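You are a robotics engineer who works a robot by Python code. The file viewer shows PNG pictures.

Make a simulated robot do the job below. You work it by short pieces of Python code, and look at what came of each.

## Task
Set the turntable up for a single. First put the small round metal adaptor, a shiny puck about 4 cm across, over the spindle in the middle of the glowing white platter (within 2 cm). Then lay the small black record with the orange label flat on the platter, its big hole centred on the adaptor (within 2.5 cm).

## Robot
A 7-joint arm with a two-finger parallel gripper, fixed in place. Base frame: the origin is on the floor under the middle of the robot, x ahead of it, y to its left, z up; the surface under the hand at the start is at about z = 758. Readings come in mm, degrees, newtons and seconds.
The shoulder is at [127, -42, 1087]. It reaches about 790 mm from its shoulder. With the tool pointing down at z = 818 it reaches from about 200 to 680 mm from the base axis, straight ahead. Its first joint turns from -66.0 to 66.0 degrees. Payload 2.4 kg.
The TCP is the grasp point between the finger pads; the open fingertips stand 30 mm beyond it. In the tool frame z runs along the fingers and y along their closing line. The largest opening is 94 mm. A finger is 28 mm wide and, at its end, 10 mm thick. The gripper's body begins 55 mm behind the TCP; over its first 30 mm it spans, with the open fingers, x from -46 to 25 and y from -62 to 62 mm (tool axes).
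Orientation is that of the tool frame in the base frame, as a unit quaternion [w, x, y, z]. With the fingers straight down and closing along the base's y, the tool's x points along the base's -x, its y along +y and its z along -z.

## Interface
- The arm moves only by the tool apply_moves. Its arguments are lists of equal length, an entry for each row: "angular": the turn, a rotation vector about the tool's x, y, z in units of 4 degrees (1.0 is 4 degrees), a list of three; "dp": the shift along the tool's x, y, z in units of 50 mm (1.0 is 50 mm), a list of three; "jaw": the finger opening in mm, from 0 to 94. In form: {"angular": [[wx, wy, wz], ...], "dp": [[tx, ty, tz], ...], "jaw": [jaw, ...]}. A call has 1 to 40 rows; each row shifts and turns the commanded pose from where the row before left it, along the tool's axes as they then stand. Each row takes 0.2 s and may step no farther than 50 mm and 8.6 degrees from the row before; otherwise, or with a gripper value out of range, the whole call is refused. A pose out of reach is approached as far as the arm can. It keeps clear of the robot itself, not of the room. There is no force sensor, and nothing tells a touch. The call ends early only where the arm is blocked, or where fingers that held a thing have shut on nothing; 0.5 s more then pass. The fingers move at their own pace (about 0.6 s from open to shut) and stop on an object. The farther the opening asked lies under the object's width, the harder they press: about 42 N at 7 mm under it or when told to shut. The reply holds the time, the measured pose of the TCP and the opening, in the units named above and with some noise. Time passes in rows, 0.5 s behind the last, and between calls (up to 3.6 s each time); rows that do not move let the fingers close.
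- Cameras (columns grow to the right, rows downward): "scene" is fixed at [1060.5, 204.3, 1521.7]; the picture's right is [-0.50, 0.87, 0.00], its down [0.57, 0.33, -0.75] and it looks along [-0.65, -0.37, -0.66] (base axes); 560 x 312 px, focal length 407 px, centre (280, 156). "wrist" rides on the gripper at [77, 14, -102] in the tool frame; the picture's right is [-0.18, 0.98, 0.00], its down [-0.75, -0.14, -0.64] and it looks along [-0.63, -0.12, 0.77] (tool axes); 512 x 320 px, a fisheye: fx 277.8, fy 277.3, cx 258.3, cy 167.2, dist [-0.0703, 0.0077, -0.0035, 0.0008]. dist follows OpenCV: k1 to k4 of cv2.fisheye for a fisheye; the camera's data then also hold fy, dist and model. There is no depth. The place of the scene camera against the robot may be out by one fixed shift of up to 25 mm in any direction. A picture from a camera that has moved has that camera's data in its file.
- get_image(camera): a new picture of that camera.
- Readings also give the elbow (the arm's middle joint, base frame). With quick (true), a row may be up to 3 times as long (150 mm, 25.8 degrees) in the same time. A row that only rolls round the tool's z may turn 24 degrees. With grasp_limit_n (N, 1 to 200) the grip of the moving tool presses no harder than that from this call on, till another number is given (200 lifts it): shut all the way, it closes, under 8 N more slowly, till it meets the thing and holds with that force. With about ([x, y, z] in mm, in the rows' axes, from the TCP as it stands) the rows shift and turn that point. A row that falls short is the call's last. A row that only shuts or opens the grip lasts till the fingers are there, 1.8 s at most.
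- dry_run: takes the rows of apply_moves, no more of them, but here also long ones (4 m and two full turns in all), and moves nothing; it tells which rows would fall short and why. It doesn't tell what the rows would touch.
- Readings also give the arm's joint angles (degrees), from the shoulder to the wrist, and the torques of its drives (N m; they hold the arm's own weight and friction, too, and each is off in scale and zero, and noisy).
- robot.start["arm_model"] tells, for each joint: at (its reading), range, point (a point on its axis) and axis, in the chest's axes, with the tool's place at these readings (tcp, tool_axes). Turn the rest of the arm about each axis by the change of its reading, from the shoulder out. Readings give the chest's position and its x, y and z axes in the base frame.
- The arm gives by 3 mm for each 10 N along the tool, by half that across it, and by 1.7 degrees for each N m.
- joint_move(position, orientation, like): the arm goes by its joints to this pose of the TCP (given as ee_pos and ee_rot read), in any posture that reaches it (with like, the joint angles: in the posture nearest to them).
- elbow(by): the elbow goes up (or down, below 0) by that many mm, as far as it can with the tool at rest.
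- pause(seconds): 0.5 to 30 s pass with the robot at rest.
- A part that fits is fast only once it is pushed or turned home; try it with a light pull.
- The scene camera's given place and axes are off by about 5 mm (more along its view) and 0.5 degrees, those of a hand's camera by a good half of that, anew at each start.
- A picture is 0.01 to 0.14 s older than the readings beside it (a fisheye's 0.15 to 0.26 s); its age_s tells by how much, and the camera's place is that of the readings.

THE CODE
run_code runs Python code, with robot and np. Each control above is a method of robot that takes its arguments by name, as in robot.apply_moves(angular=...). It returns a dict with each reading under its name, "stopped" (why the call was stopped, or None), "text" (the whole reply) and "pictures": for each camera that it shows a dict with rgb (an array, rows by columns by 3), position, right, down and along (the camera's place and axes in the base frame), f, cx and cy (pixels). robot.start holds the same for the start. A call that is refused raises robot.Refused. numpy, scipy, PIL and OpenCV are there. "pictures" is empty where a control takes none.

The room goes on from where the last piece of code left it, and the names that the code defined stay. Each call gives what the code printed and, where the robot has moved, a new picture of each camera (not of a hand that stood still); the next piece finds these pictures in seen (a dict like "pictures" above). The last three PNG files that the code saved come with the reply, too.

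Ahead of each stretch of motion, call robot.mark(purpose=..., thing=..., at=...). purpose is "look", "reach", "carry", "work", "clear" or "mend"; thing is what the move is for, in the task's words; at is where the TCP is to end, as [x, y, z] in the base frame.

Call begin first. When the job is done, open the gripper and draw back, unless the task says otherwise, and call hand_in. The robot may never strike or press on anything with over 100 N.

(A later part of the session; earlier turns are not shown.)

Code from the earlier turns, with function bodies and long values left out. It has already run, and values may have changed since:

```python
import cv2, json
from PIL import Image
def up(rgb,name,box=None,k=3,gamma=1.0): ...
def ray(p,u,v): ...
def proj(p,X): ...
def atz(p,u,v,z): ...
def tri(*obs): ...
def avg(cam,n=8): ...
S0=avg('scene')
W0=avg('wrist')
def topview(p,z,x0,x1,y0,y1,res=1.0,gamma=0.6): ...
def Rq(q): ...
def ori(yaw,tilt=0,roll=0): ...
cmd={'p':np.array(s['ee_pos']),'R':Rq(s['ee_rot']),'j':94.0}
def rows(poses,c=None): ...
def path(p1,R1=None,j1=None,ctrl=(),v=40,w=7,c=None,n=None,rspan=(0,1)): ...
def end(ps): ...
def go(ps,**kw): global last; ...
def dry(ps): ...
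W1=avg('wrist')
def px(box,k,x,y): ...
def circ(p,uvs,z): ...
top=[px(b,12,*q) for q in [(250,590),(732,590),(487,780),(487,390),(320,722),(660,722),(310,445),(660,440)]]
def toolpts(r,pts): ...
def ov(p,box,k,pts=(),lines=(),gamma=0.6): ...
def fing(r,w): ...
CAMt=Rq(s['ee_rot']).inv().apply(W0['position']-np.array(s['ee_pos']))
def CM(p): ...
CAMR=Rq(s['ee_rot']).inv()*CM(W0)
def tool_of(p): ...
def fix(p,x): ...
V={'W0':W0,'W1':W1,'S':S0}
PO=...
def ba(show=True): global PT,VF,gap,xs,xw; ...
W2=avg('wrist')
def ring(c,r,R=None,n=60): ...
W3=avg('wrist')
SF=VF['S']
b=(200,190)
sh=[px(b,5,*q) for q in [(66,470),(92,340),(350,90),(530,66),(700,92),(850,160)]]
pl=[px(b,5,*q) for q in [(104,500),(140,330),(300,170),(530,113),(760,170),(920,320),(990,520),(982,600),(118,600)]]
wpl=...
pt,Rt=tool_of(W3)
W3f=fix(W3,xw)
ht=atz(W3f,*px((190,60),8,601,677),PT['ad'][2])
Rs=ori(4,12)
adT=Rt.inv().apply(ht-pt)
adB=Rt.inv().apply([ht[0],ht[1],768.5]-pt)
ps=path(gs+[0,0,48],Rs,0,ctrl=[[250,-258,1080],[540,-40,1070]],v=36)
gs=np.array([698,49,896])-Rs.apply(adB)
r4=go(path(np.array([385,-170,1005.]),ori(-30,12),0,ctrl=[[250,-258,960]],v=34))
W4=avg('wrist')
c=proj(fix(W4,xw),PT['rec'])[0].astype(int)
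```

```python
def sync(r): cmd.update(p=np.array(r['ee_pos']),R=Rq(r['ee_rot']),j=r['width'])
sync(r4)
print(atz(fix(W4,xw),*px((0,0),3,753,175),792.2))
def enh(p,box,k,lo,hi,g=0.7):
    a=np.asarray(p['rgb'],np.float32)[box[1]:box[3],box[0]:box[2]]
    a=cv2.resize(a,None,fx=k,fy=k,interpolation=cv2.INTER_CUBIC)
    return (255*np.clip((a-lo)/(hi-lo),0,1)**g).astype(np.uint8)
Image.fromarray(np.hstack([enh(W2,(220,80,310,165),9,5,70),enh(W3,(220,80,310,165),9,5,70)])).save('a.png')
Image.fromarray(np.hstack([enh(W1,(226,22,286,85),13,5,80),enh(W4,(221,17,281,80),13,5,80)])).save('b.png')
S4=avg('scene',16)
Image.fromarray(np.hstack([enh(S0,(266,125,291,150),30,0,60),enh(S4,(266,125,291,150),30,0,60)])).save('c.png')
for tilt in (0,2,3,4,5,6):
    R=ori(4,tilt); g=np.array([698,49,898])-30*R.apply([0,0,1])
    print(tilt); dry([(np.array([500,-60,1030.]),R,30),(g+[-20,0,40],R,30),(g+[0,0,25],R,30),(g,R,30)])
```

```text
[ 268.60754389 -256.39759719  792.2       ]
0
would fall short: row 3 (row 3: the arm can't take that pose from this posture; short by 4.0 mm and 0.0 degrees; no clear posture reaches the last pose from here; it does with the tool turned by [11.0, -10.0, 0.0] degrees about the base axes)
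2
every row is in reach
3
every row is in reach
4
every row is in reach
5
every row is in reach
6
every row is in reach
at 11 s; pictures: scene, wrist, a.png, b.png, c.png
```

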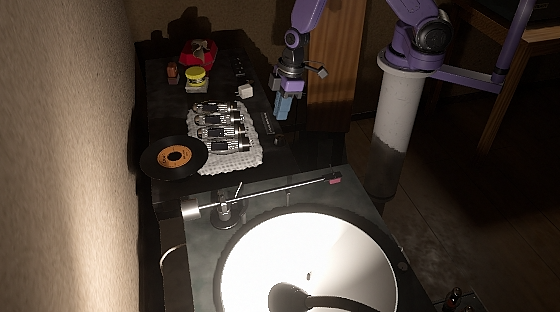

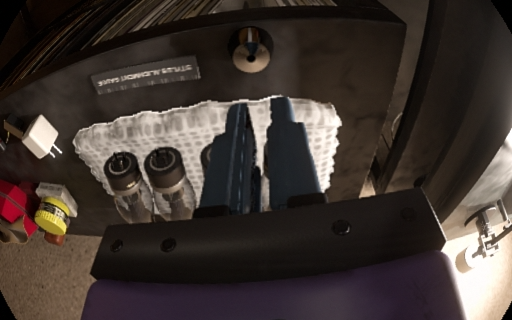

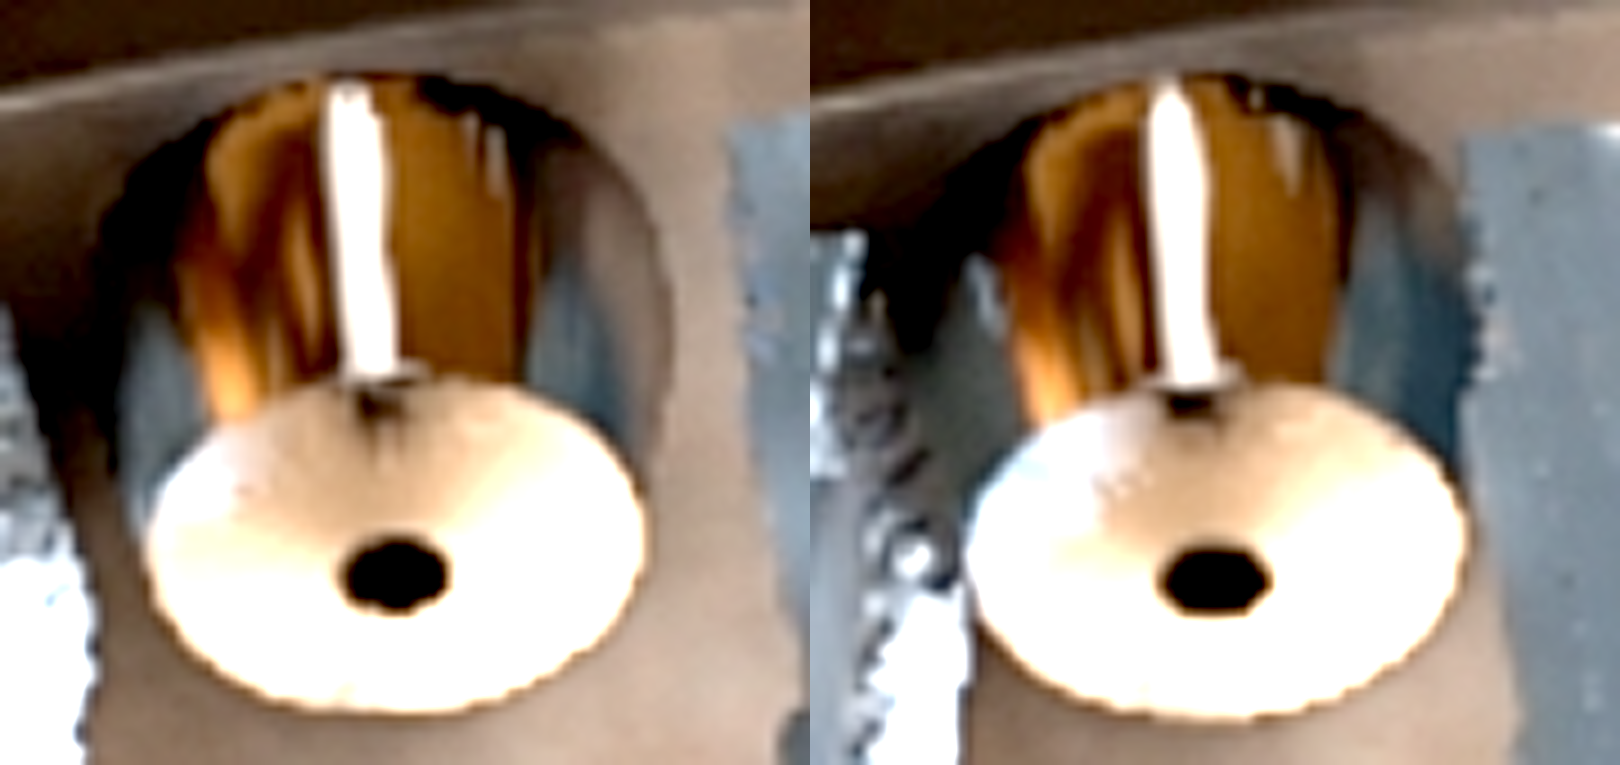

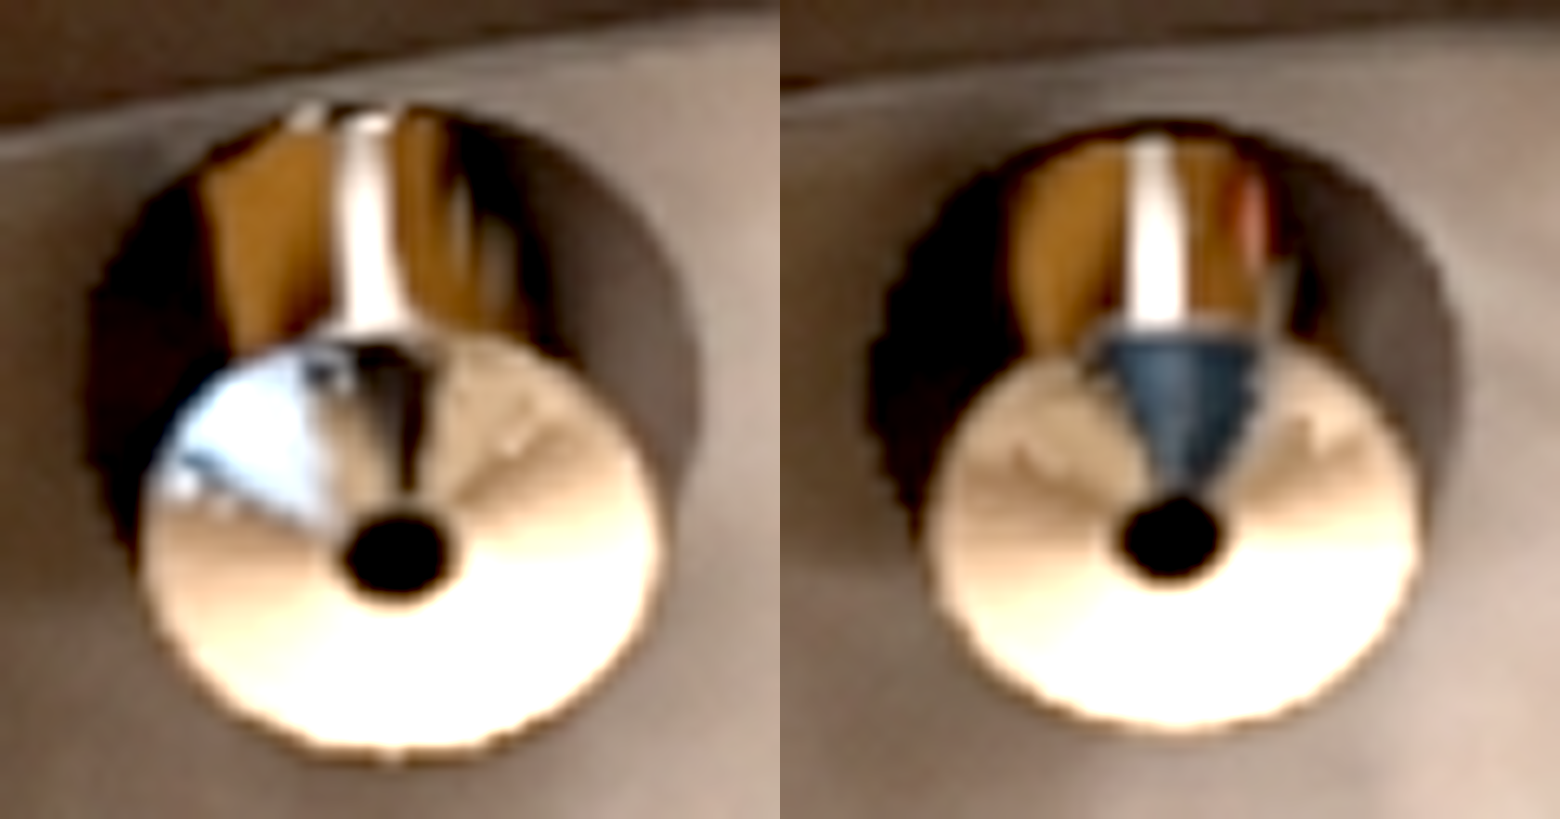

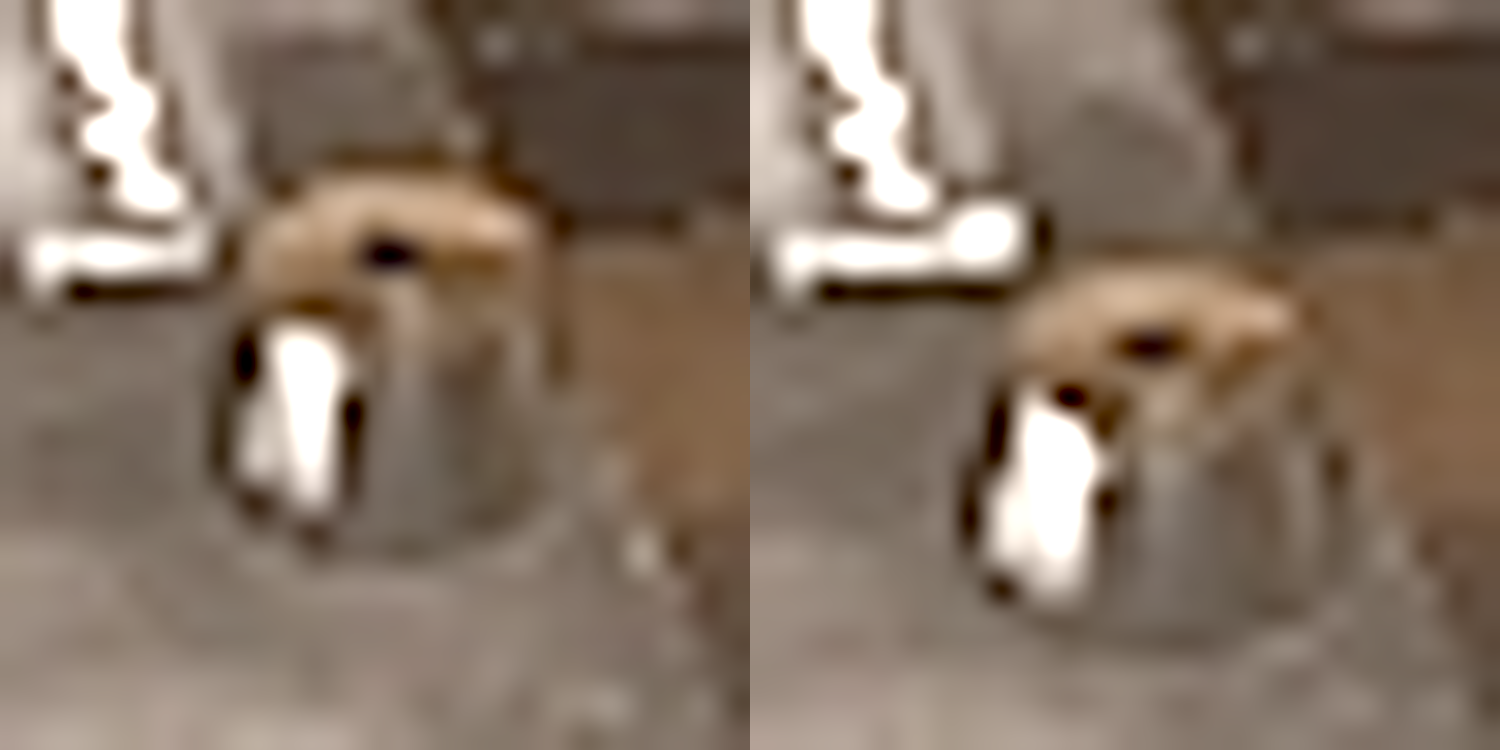

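```python
V['W4']=W4
PO['cab'].append(('W4',px((0,0),3,1218,73))); PO['gau'].append(('W4',px((0,0),3,602,234))); PO['gau2'].append(('W4',px((0,0),3,298,284)))
PO['ad2']=[('W4',px((221,17),13,1170-780,538)),('S',px((266,125),30,1150-750,345))]
ba()
a2=atz(VF['W4'],*PO['ad2'][0][1],PT['ad'][2]); print(a2)
Ra=ori(-45,4); za=Ra.apply([0,0,1])
ga=np.array([a2[0],a2[1],769.0])-30*za
ps=path(ga+[0,0,32],Ra,50,ctrl=[ga+[0,0,70]],v=20); ps=ps[:-1]
ps+=[(ga+[0,0,h],Ra,50) for h in (24,14,7,2.5,0)]
dry(ps)
robot.mark(purpose='mend',thing='adaptor',at=ga.tolist())
r5=go(ps)
W5=avg('wrist')
Image.fromarray(ov(fix(W5,xw),(190,60,340,190),8,lines=[ring([a2[0],a2[1],768.5],18.8),ring([a2[0],a2[1],791.5],14.4)])).save('a.png')
```

```text
wrist [-1.79  0.74 -0.8  -0.15  0.01 -0.1 ] [0.67 0.74 1.36 0.24 0.21 0.17] 
scene [ 0.64 -2.55  0.22 -0.22 -0.15  0.33] gap 2.49 cost 8.307981181074066
spb [697.7  48.7 894.6] [2.4 1.6 2.5] [('S', [-0.2, -0.1]), ('W0', [0.2, -0.1])]
spt [696.4  48.9 907.9] [2.4 1.7 2.4] [('S', [0.3, 0.1]), ('W0', [-0.4, 0.1])]
rec [ 512.6 -428.2  829.3] [1.7 3.1 2.7] [('S', [-0.1, -0.1]), ('W0', [0.1, -0.0])]
ad [ 256.8 -264.3  792.1] [0.9 1.1 1.4] [('S', [0.3, 0.0]), ('W0', [0.2, -0.1]), ('W1', [-0.2, 0.2]), ('W2', [0.1, -0.0])]
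btn [577.2 182.6 873.6] [2.  1.6 2.5] [('S', [-0.3, -0.0]), ('W0', [0.2, -0.1])]
gau [ 252.6 -308.6  770.7] [0.9 1.6 2.2] [('W1', [0.2, -0.1]), ('S', [-0.4, -0.3]), ('W0', [-0.3, 0.3]), ('W4', [-0.1, -0.2])]
cab [ 352.6 -142.5  768.4] [1.4 1.1 1.7] [('W1', [0.2, -0.4]), ('W0', [-0.1, -0.0]), ('W2', [-0.0, -0.0]), ('W4', [-0.2, 0.6])]
gau2 [ 170.9 -382.5  770.6] [1.1 2.2 2. ] [('W1', [-0.0, 0.2]), ('W2', [-0.1, 0.1]), ('S', [0.0, 0.4]), ('W4', [0.1, -0.2])]
ad2 [ 268.7 -256.9  791.6] [0.9 1.1 1.9] [('W4', [-0.0, 0.0]), ('S', [0.1, 0.0])]
[ 268.50231763 -256.67826138  792.12786781]
every row is in reach
time: 13.5
ee_pos: [264.9, -255.2, 800.6]
ee_rot: [0.035, 0.383, 0.923, -0.013]
width: 50.9
joint angles: [-19.1, 85.2, 56.2, 116.7, 29.7, 3.5, -50.7]
joint torques: [-0.52, 0.72, -8.1, -1.06, 0.01, -0.02, -0.02]
elbow: [230.5, -191.8, 1258.6]
joints allow a turn about the tool's z of: [350.0, -150.0]
chest position: [-0.7, -0.1, 1120.9]
chest axes: [[1.0, 0.0, 0.0], [0.0, 1.0, 0.0], [0.0, 0.0, 1.0]]
stopped None err [-2.1 -0.   1.7] [-0.08 -0.31 -0.07]
at 13 s; pictures: scene, wrist, a.png
```

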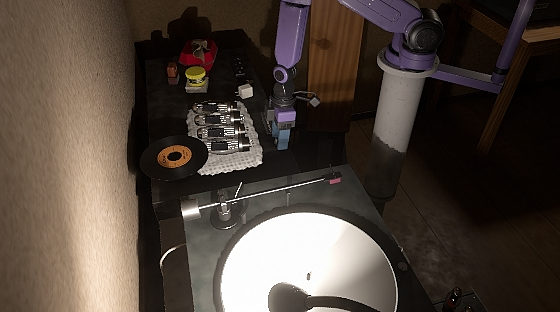

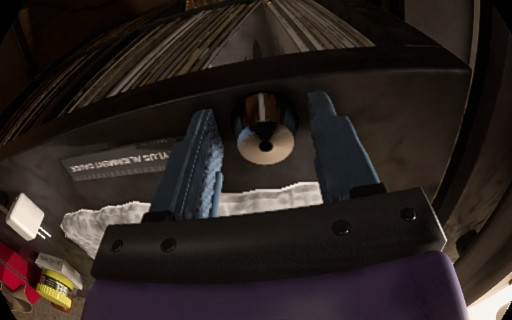

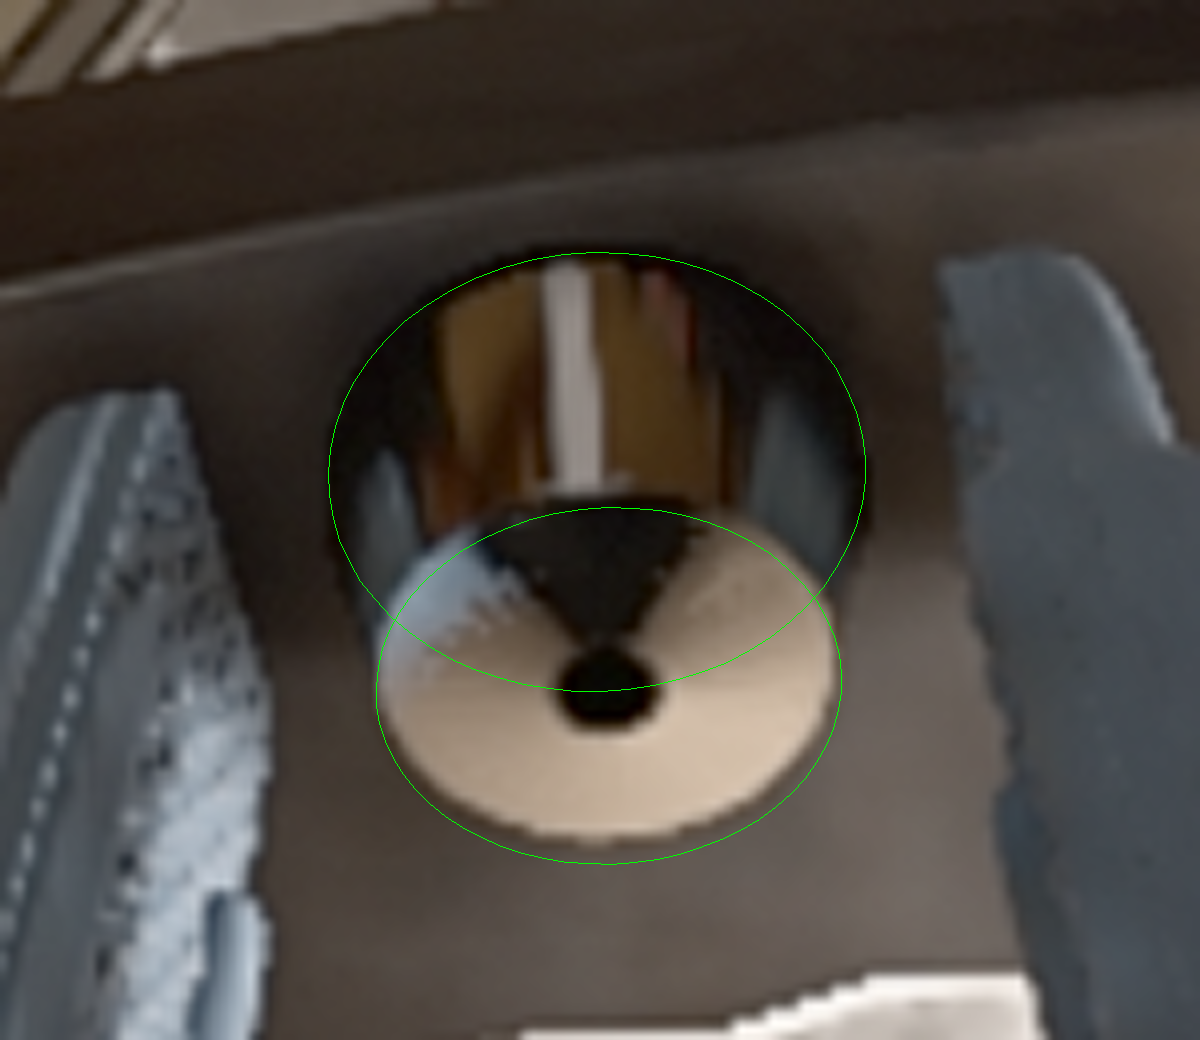

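```python
V['W5']=W5
PO['ad2'].append(('W5',px((190,60),8,607,690)))
up(W5['rgb'],'a.png',k=3,gamma=0.5)
ba()
b=(190,60)
top5=[px(b,8,*q) for q in [(378,680),(836,670),(605,838),(600,497),(450,795),(760,785),(440,555),(770,545)]]
top2=[px((220,80),9,*q) for q in [(143,555),(650,540),(400,715),(400,375),(220,675),(580,660),(230,425),(570,415)]]
top4=[px((221,17),13,x-780,y) for x,y in [(925,530),(1422,530),(1170,730),(1170,328),(1000,680),(1350,675),(1000,385),(1350,380)]]
for z in (786,788,790,792): print(z,circ(VF['W1'],top,z),circ(VF['W2'],top2,z),circ(VF['W4'],top4,z),circ(VF['W5'],top5,z))
```

```text
wrist [-1.84  0.86 -1.01 -0.12  0.03 -0.09] [0.65 0.71 1.33 0.23 0.21 0.17] 
scene [ 0.37 -2.42 -0.16 -0.22 -0.13  0.31] gap 2.61 cost 8.529894611038738
spb [697.8  48.8 894.4] [2.4 1.6 2.4] [('S', [-0.2, -0.1]), ('W0', [0.2, -0.1])]
spt [696.5  49.  907.7] [2.4 1.7 2.4] [('S', [0.3, 0.1]), ('W0', [-0.4, 0.1])]
rec [ 512.6 -428.3  828.9] [1.7 3.1 2.6] [('S', [-0.1, -0.1]), ('W0', [0.1, -0.0])]
ad [ 256.7 -264.2  792.1] [0.8 1.1 1.4] [('S', [0.3, 0.0]), ('W0', [0.2, -0.0]), ('W1', [-0.2, 0.2]), ('W2', [0.1, -0.0])]
btn [577.2 182.9 873.5] [1.9 1.5 2.5] [('S', [-0.2, -0.0]), ('W0', [0.2, -0.1])]
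gau [ 252.5 -308.5  770.6] [0.9 1.6 2.2] [('W1', [0.2, -0.2]), ('S', [-0.4, -0.3]), ('W0', [-0.3, 0.3]), ('W4', [-0.1, -0.1])]
cab [ 352.4 -142.3  768.6] [1.3 1.  1.6] [('W1', [0.2, -0.5]), ('W0', [-0.1, -0.0]), ('W2', [-0.0, -0.1]), ('W4', [-0.1, 0.7])]
gau2 [ 170.7 -382.6  770.5] [1.  2.2 2. ] [('W1', [-0.0, 0.2]), ('W2', [-0.1, 0.0]), ('S', [0.0, 0.4]), ('W4', [0.1, -0.2])]
ad2 [ 268.6 -257.   791. ] [0.9 1.1 1.8] [('W4', [-0.0, -0.1]), ('S', [0.1, 0.1]), ('W5', [0.0, 0.1])]
786 (array([ 258.69, -266.25,   14.87]), np.float64(0.44)) (array([ 259.94, -268.07,   15.24]), np.float64(0.33)) (array([ 270.56, -258.78,   14.95]), np.float64(0.38)) (array([ 270.53, -259.39,   14.54]), np.float64(0.4))
788 (array([ 257.98, -265.32,   14.71]), np.float64(0.43)) (array([ 258.63, -266.4 ,   14.95]), np.float64(0.32)) (array([ 269.85, -257.93,   14.79]), np.float64(0.37)) (array([ 269.51, -258.07,   14.27]), np.float64(0.39))
790 (array([ 257.27, -264.39,   14.54]), np.float64(0.43)) (array([ 257.31, -264.74,   14.66]), np.float64(0.31)) (array([ 269.14, -257.09,   14.64]), np.float64(0.37)) (array([ 268.49, -256.76,   14.01]), np.float64(0.38))
792 (array([ 256.57, -263.46,   14.38]), np.float64(0.42)) (array([ 256.  , -263.08,   14.37]), np.float64(0.31)) (array([ 268.42, -256.25,   14.49]), np.float64(0.36)) (array([ 267.47, -255.45,   13.75]), np.float64(0.37))
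at 13 s; pictures: a.png
```

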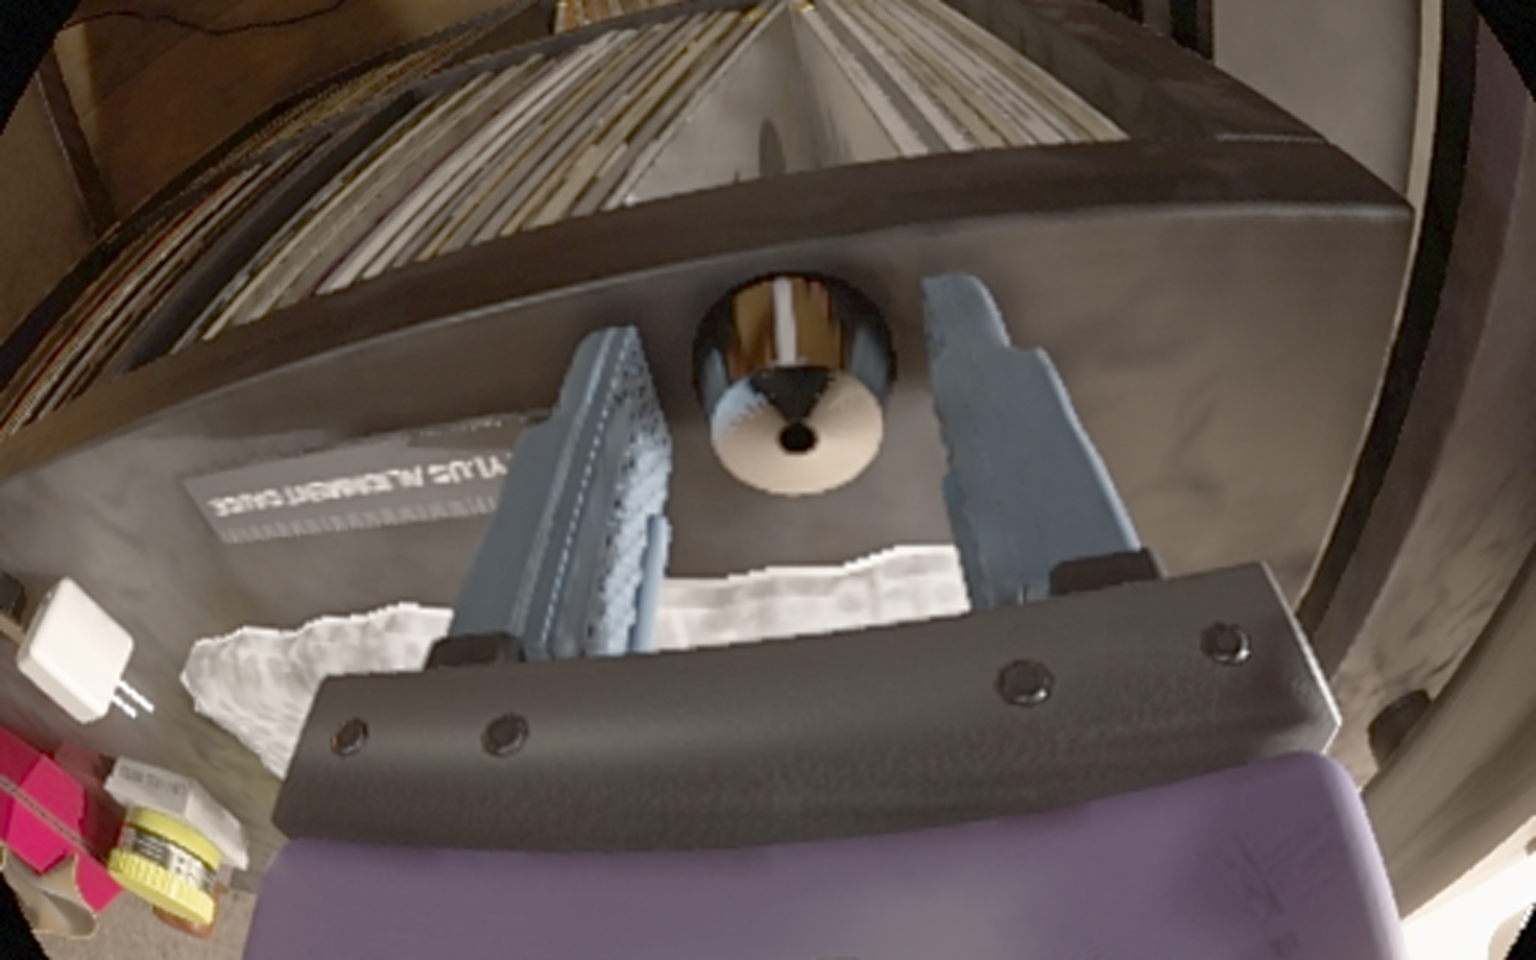

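```python
r6=go(path(cmd['p']+[0.3,0.3,-2.5],j1=42,n=2))
W6=avg('wrist')
Image.fromarray(ov(fix(W6,xw),(190,60,340,190),8,lines=[ring([a2[0],a2[1],768.5],18.8),ring([a2[0],a2[1],790],14.2)])).save('a.png')
```

```text
time: 14.3
ee_pos: [266.1, -255.7, 798.9]
ee_rot: [0.033, 0.382, 0.924, -0.013]
width: 41.4
joint angles: [-17.0, 82.7, 56.1, 117.6, 29.1, 2.9, -49.7]
joint torques: [-0.44, -0.07, -6.04, -0.65, -0.02, 0.01, 0.0]
elbow: [236.0, -193.3, 1262.3]
joints allow a turn about the tool's z of: [350.0, -150.0]
chest position: [-0.8, -0.1, 1120.9]
chest axes: [[1.0, 0.0, 0.0001], [0.0, 1.0, 0.0], [-0.0001, 0.0, 1.0]]
stopped None err [-1.2 -0.8  2.5] [ 0.   -0.09  0.08]
at 14 s; pictures: scene, wrist, a.png
```

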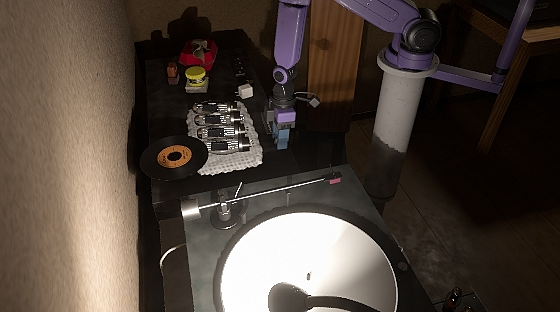

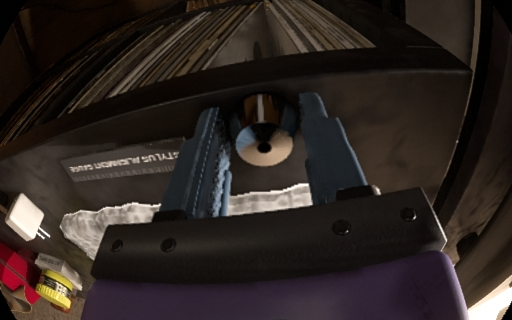

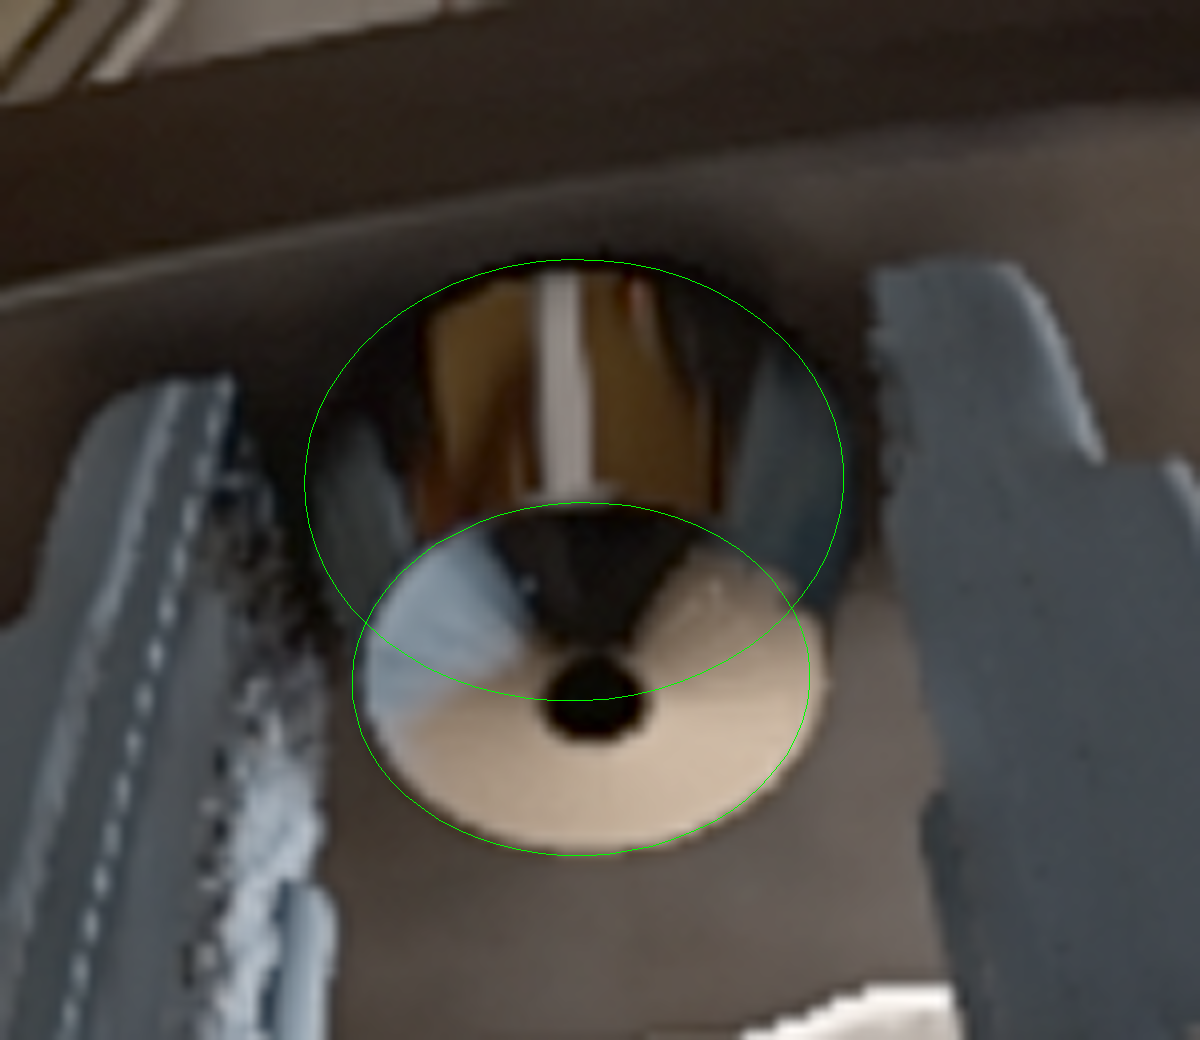

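```python
r7=go([(cmd['p']+[0,0,0.6],cmd['R'],0)]+[(cmd['p']+[0,0,0.6],cmd['R'],0)]*3,grasp_limit_n=12)
W7=avg('wrist')
r8=go(path(cmd['p']+[1,-1,7],n=3))
W8=avg('wrist')
Image.fromarray(np.hstack([ov(W7,(215,75,315,180),8),ov(W8,(215,75,315,180),8)])).save('a.png')
```

```text
time: 15.7
ee_pos: [266.1, -255.6, 798.9]
ee_rot: [0.032, 0.382, 0.924, -0.013]
width: 36.6
joint angles: [-16.5, 82.1, 56.0, 117.8, 29.0, 2.8, -49.5]
joint torques: [-0.87, -0.66, -5.73, -0.48, 0.03, 0.23, 0.07]
elbow: [233.9, -195.2, 1260.0]
joints allow a turn about the tool's z of: [350.0, -150.0]
chest position: [-0.8, -0.1, 1120.9]
chest axes: [[1.0, 0.0, 0.0001], [0.0, 1.0, 0.0], [-0.0001, 0.0, 1.0]]
stopped None err [-1.2 -0.7  1.9] [0.05 0.01 0.08]
time: 16.6
ee_pos: [268.5, -257.7, 804.3]
ee_rot: [0.032, 0.382, 0.924, -0.013]
width: 36.6
joint angles: [-14.7, 80.0, 54.8, 118.9, 28.5, 2.9, -48.8]
joint torques: [-0.08, 0.17, -7.92, -0.81, -0.08, 0.1, 0.0]
elbow: [233.9, -196.6, 1262.9]
joints allow a turn about the tool's z of: [350.0, -150.0]
chest position: [-0.7, -0.1, 1120.9]
chest axes: [[1.0, 0.0, 0.0], [0.0, 1.0, 0.0], [0.0, 0.0, 1.0]]
stopped None err [ 0.2 -1.8  0.3] [0.05 0.01 0.08]
at 17 s; pictures: scene, wrist, a.png
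```

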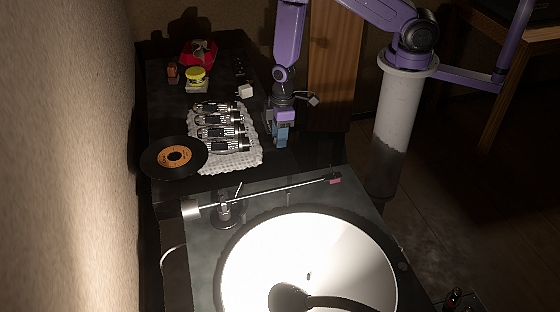

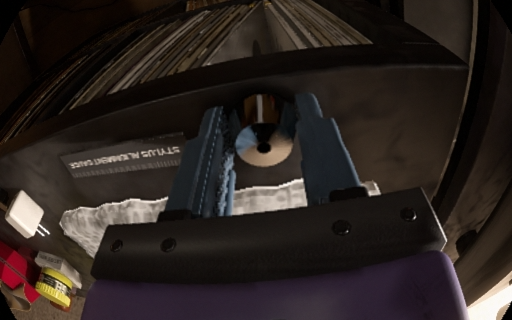

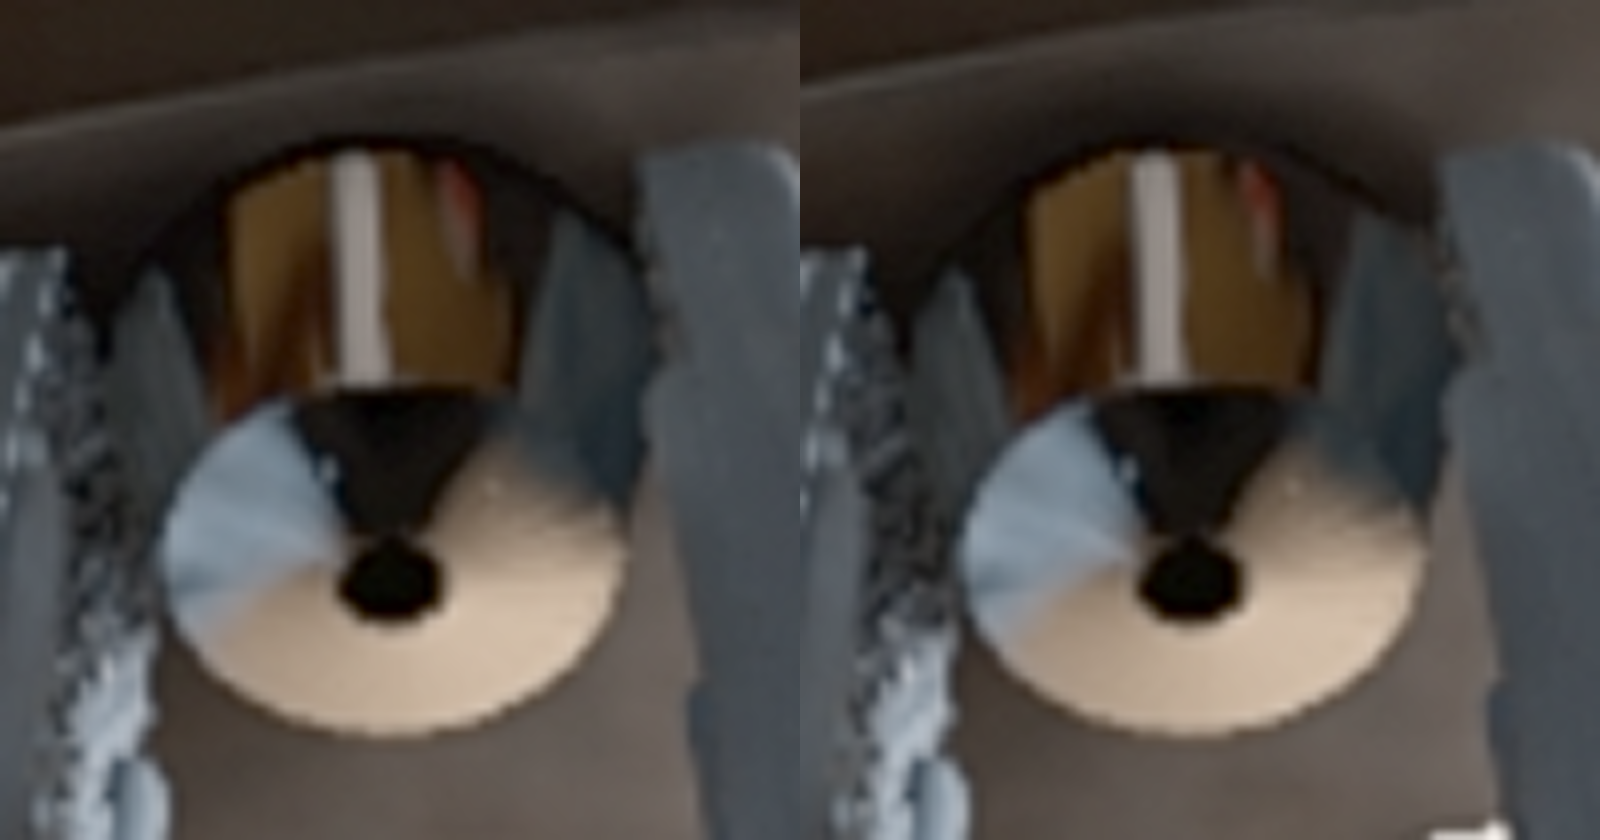

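```python
def hole(p):
    g=np.asarray(p['rgb'],float).mean(2)
    t=np.asarray(W7['rgb'],np.float32).mean(2)[143:172,240:292]
    M=np.array([[1,0,240],[0,1,143]],np.float32)
    _,M=cv2.findTransformECC(t,g.astype(np.float32),M,cv2.MOTION_TRANSLATION); return M[:,2]-[240,143]
print(hole(W8))
def camat(p,R):
    q=dict(W0); q['position']=np.array(p)+R.apply(CAMt); q['right'],q['down'],q['along']=(R*CAMR).as_matrix().T; return fix(q,xw)
for p,y in [([345,-205,950],4),([345,-205,950],-8),([370,-190,965],-5),([385,-175,980],-10)]:
    print(p,y,proj(camat(p,ori(y,4)),[PT['rec'],PT['rec']-[0,0,60],PT['spb']]).round().tolist())
Rs=ori(4,4)
pt,Rt=tool_of(W7); ht=atz(fix(W7,xw),*px((215,75),8,391,583),791.3)
adT=Rt.inv().apply(ht-pt); adB=Rt.inv().apply([ht[0],ht[1],768.]-pt); print(ht,adT,adB)
gs=np.array([698,49,896])-Rs.apply(adB)
p1=path(np.array([370,-190,970.]),ori(-3,4),0,ctrl=[[272,-262,930]],v=26)
p2=path(gs+[-6,0,44],Rs,0,ctrl=[[450,-130,1025],[620,0,1020]],v=30,c=end(p1))
print(len(p1),len(p2)); dry(p1+p2)
```

```text
[-0.07609558  0.0067749 ]
[345, -205, 950] 4 [[115.0, 202.0], [127.0, 172.0], [421.0, 270.0]]
[345, -205, 950] -8 [[150.0, 219.0], [158.0, 189.0], [462.0, 246.0]]
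[370, -190, 965] -5 [[127.0, 198.0], [138.0, 169.0], [447.0, 241.0]]
[385, -175, 980] -10 [[131.0, 194.0], [141.0, 166.0], [456.0, 221.0]]
[ 268.9934811  -256.21516485  791.3       ] [-1.15297885  0.21114977  7.04281501] [ 0.43812112  0.20205103 30.28842359]
13 21
every row is in reach
at 17 s; pictures: scene, wrist
```

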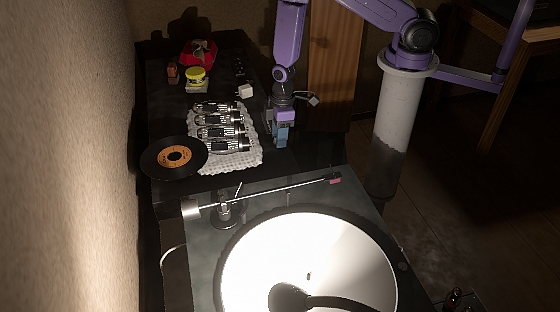

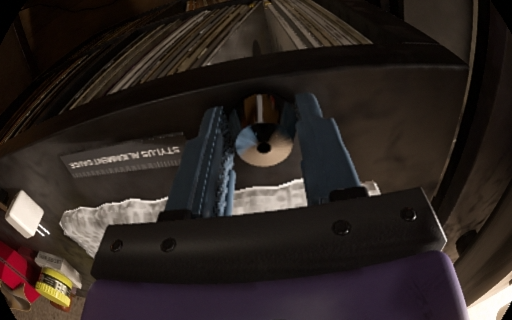

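```python
robot.mark(purpose='carry',thing='adaptor',at=gs.tolist())
r9=go(p1)
W9=avg('wrist'); print(hole(W9))
up(W9['rgb'],'a.png',k=3,gamma=0.55)
up(W9['rgb'],'b.png',box=(50,115,200,240),k=8,gamma=0.5)
```

```text
time: 19.5
ee_pos: [370.2, -189.4, 970.1]
ee_rot: [0.035, 0.027, 0.999, 0.0]
width: 36.6
joint angles: [-8.9, 52.2, 22.7, 124.2, 5.4, 30.1, -44.8]
joint torques: [-0.29, -0.32, -6.28, -2.35, -0.04, -0.01, 0.02]
elbow: [233.1, -72.8, 1375.2]
joints allow a turn about the tool's z of: [220.0, -130.0]
chest position: [-0.7, -0.1, 1120.9]
chest axes: [[1.0, 0.0, 0.0], [0.0, 1.0, 0.0], [0.0, 0.0, 1.0]]
stopped None err [0.2 0.6 0.1] [ 0.11 -0.02 -0.09]
[-1.02920532  0.69239807]
at 20 s; pictures: scene, wrist, a.png, b.png
```

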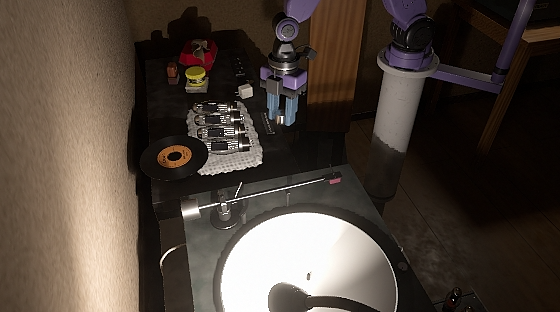

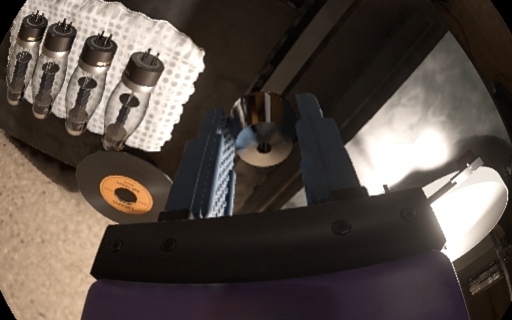

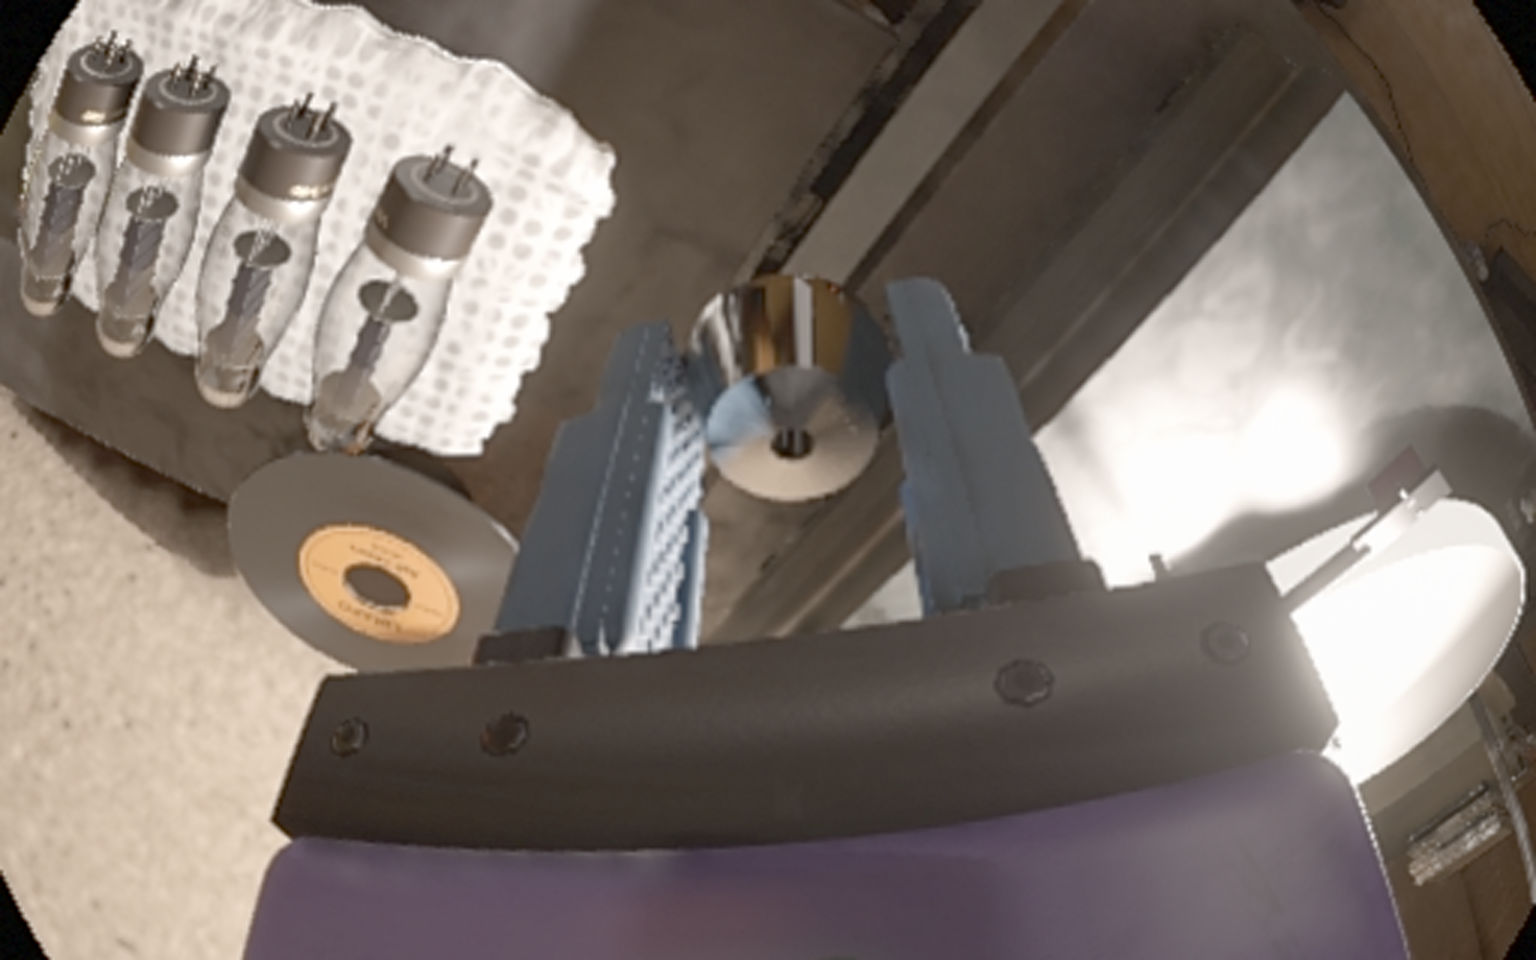

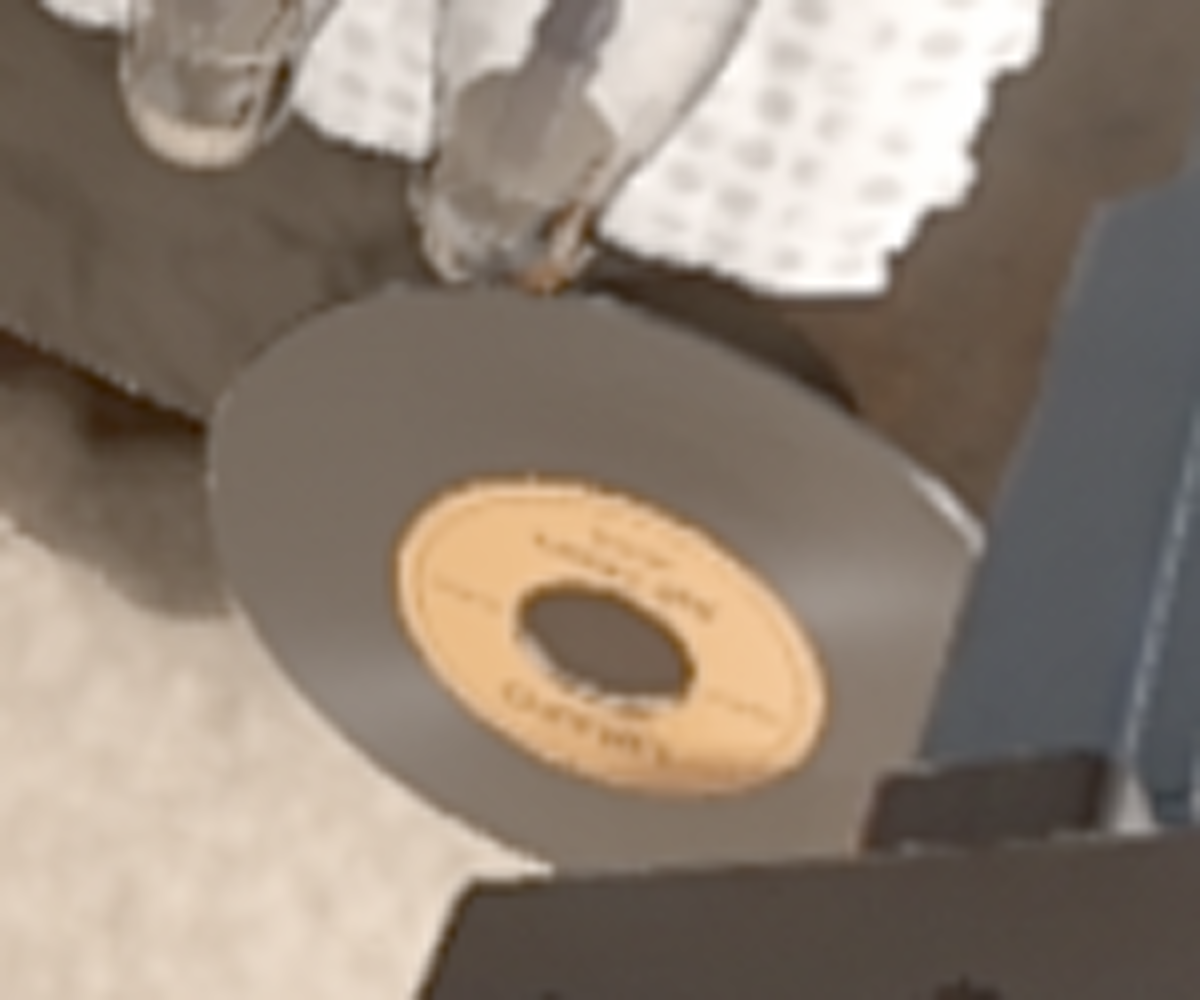

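```python
r10=go(p2)
W10=avg('wrist');S10=avg('scene')
Image.fromarray(ov(fix(W10,xw),(190,40,340,180),7,pts=[PT['spb'],PT['spt']],gamma=1.5)).save('a.png')
up(S10['rgb'],'b.png',box=(270,215,360,300),k=11,gamma=0.9)
```

```text
time: 24.2
ee_pos: [689.6, 49.9, 970.8]
ee_rot: [0.038, -0.036, 0.999, 0.0]
width: 36.6
joint angles: [-13.9, 12.2, 66.5, 38.3, 0.1, 70.8, -2.3]
joint torques: [-0.31, 0.59, -12.48, -3.81, -0.01, -0.16, -0.01]
elbow: [405.5, 41.7, 1210.4]
joints allow a turn about the tool's z of: [170.0, -170.0]
chest position: [-0.7, -0.1, 1120.9]
chest axes: [[1.0, 0.0, 0.0], [0.0, 1.0, 0.0], [0.0, 0.0, 1.0]]
stopped None err [-0.7  1.2  0.6] [-0.13 -0.36  0.12]
at 24 s; pictures: scene, wrist, a.png, b.png
```

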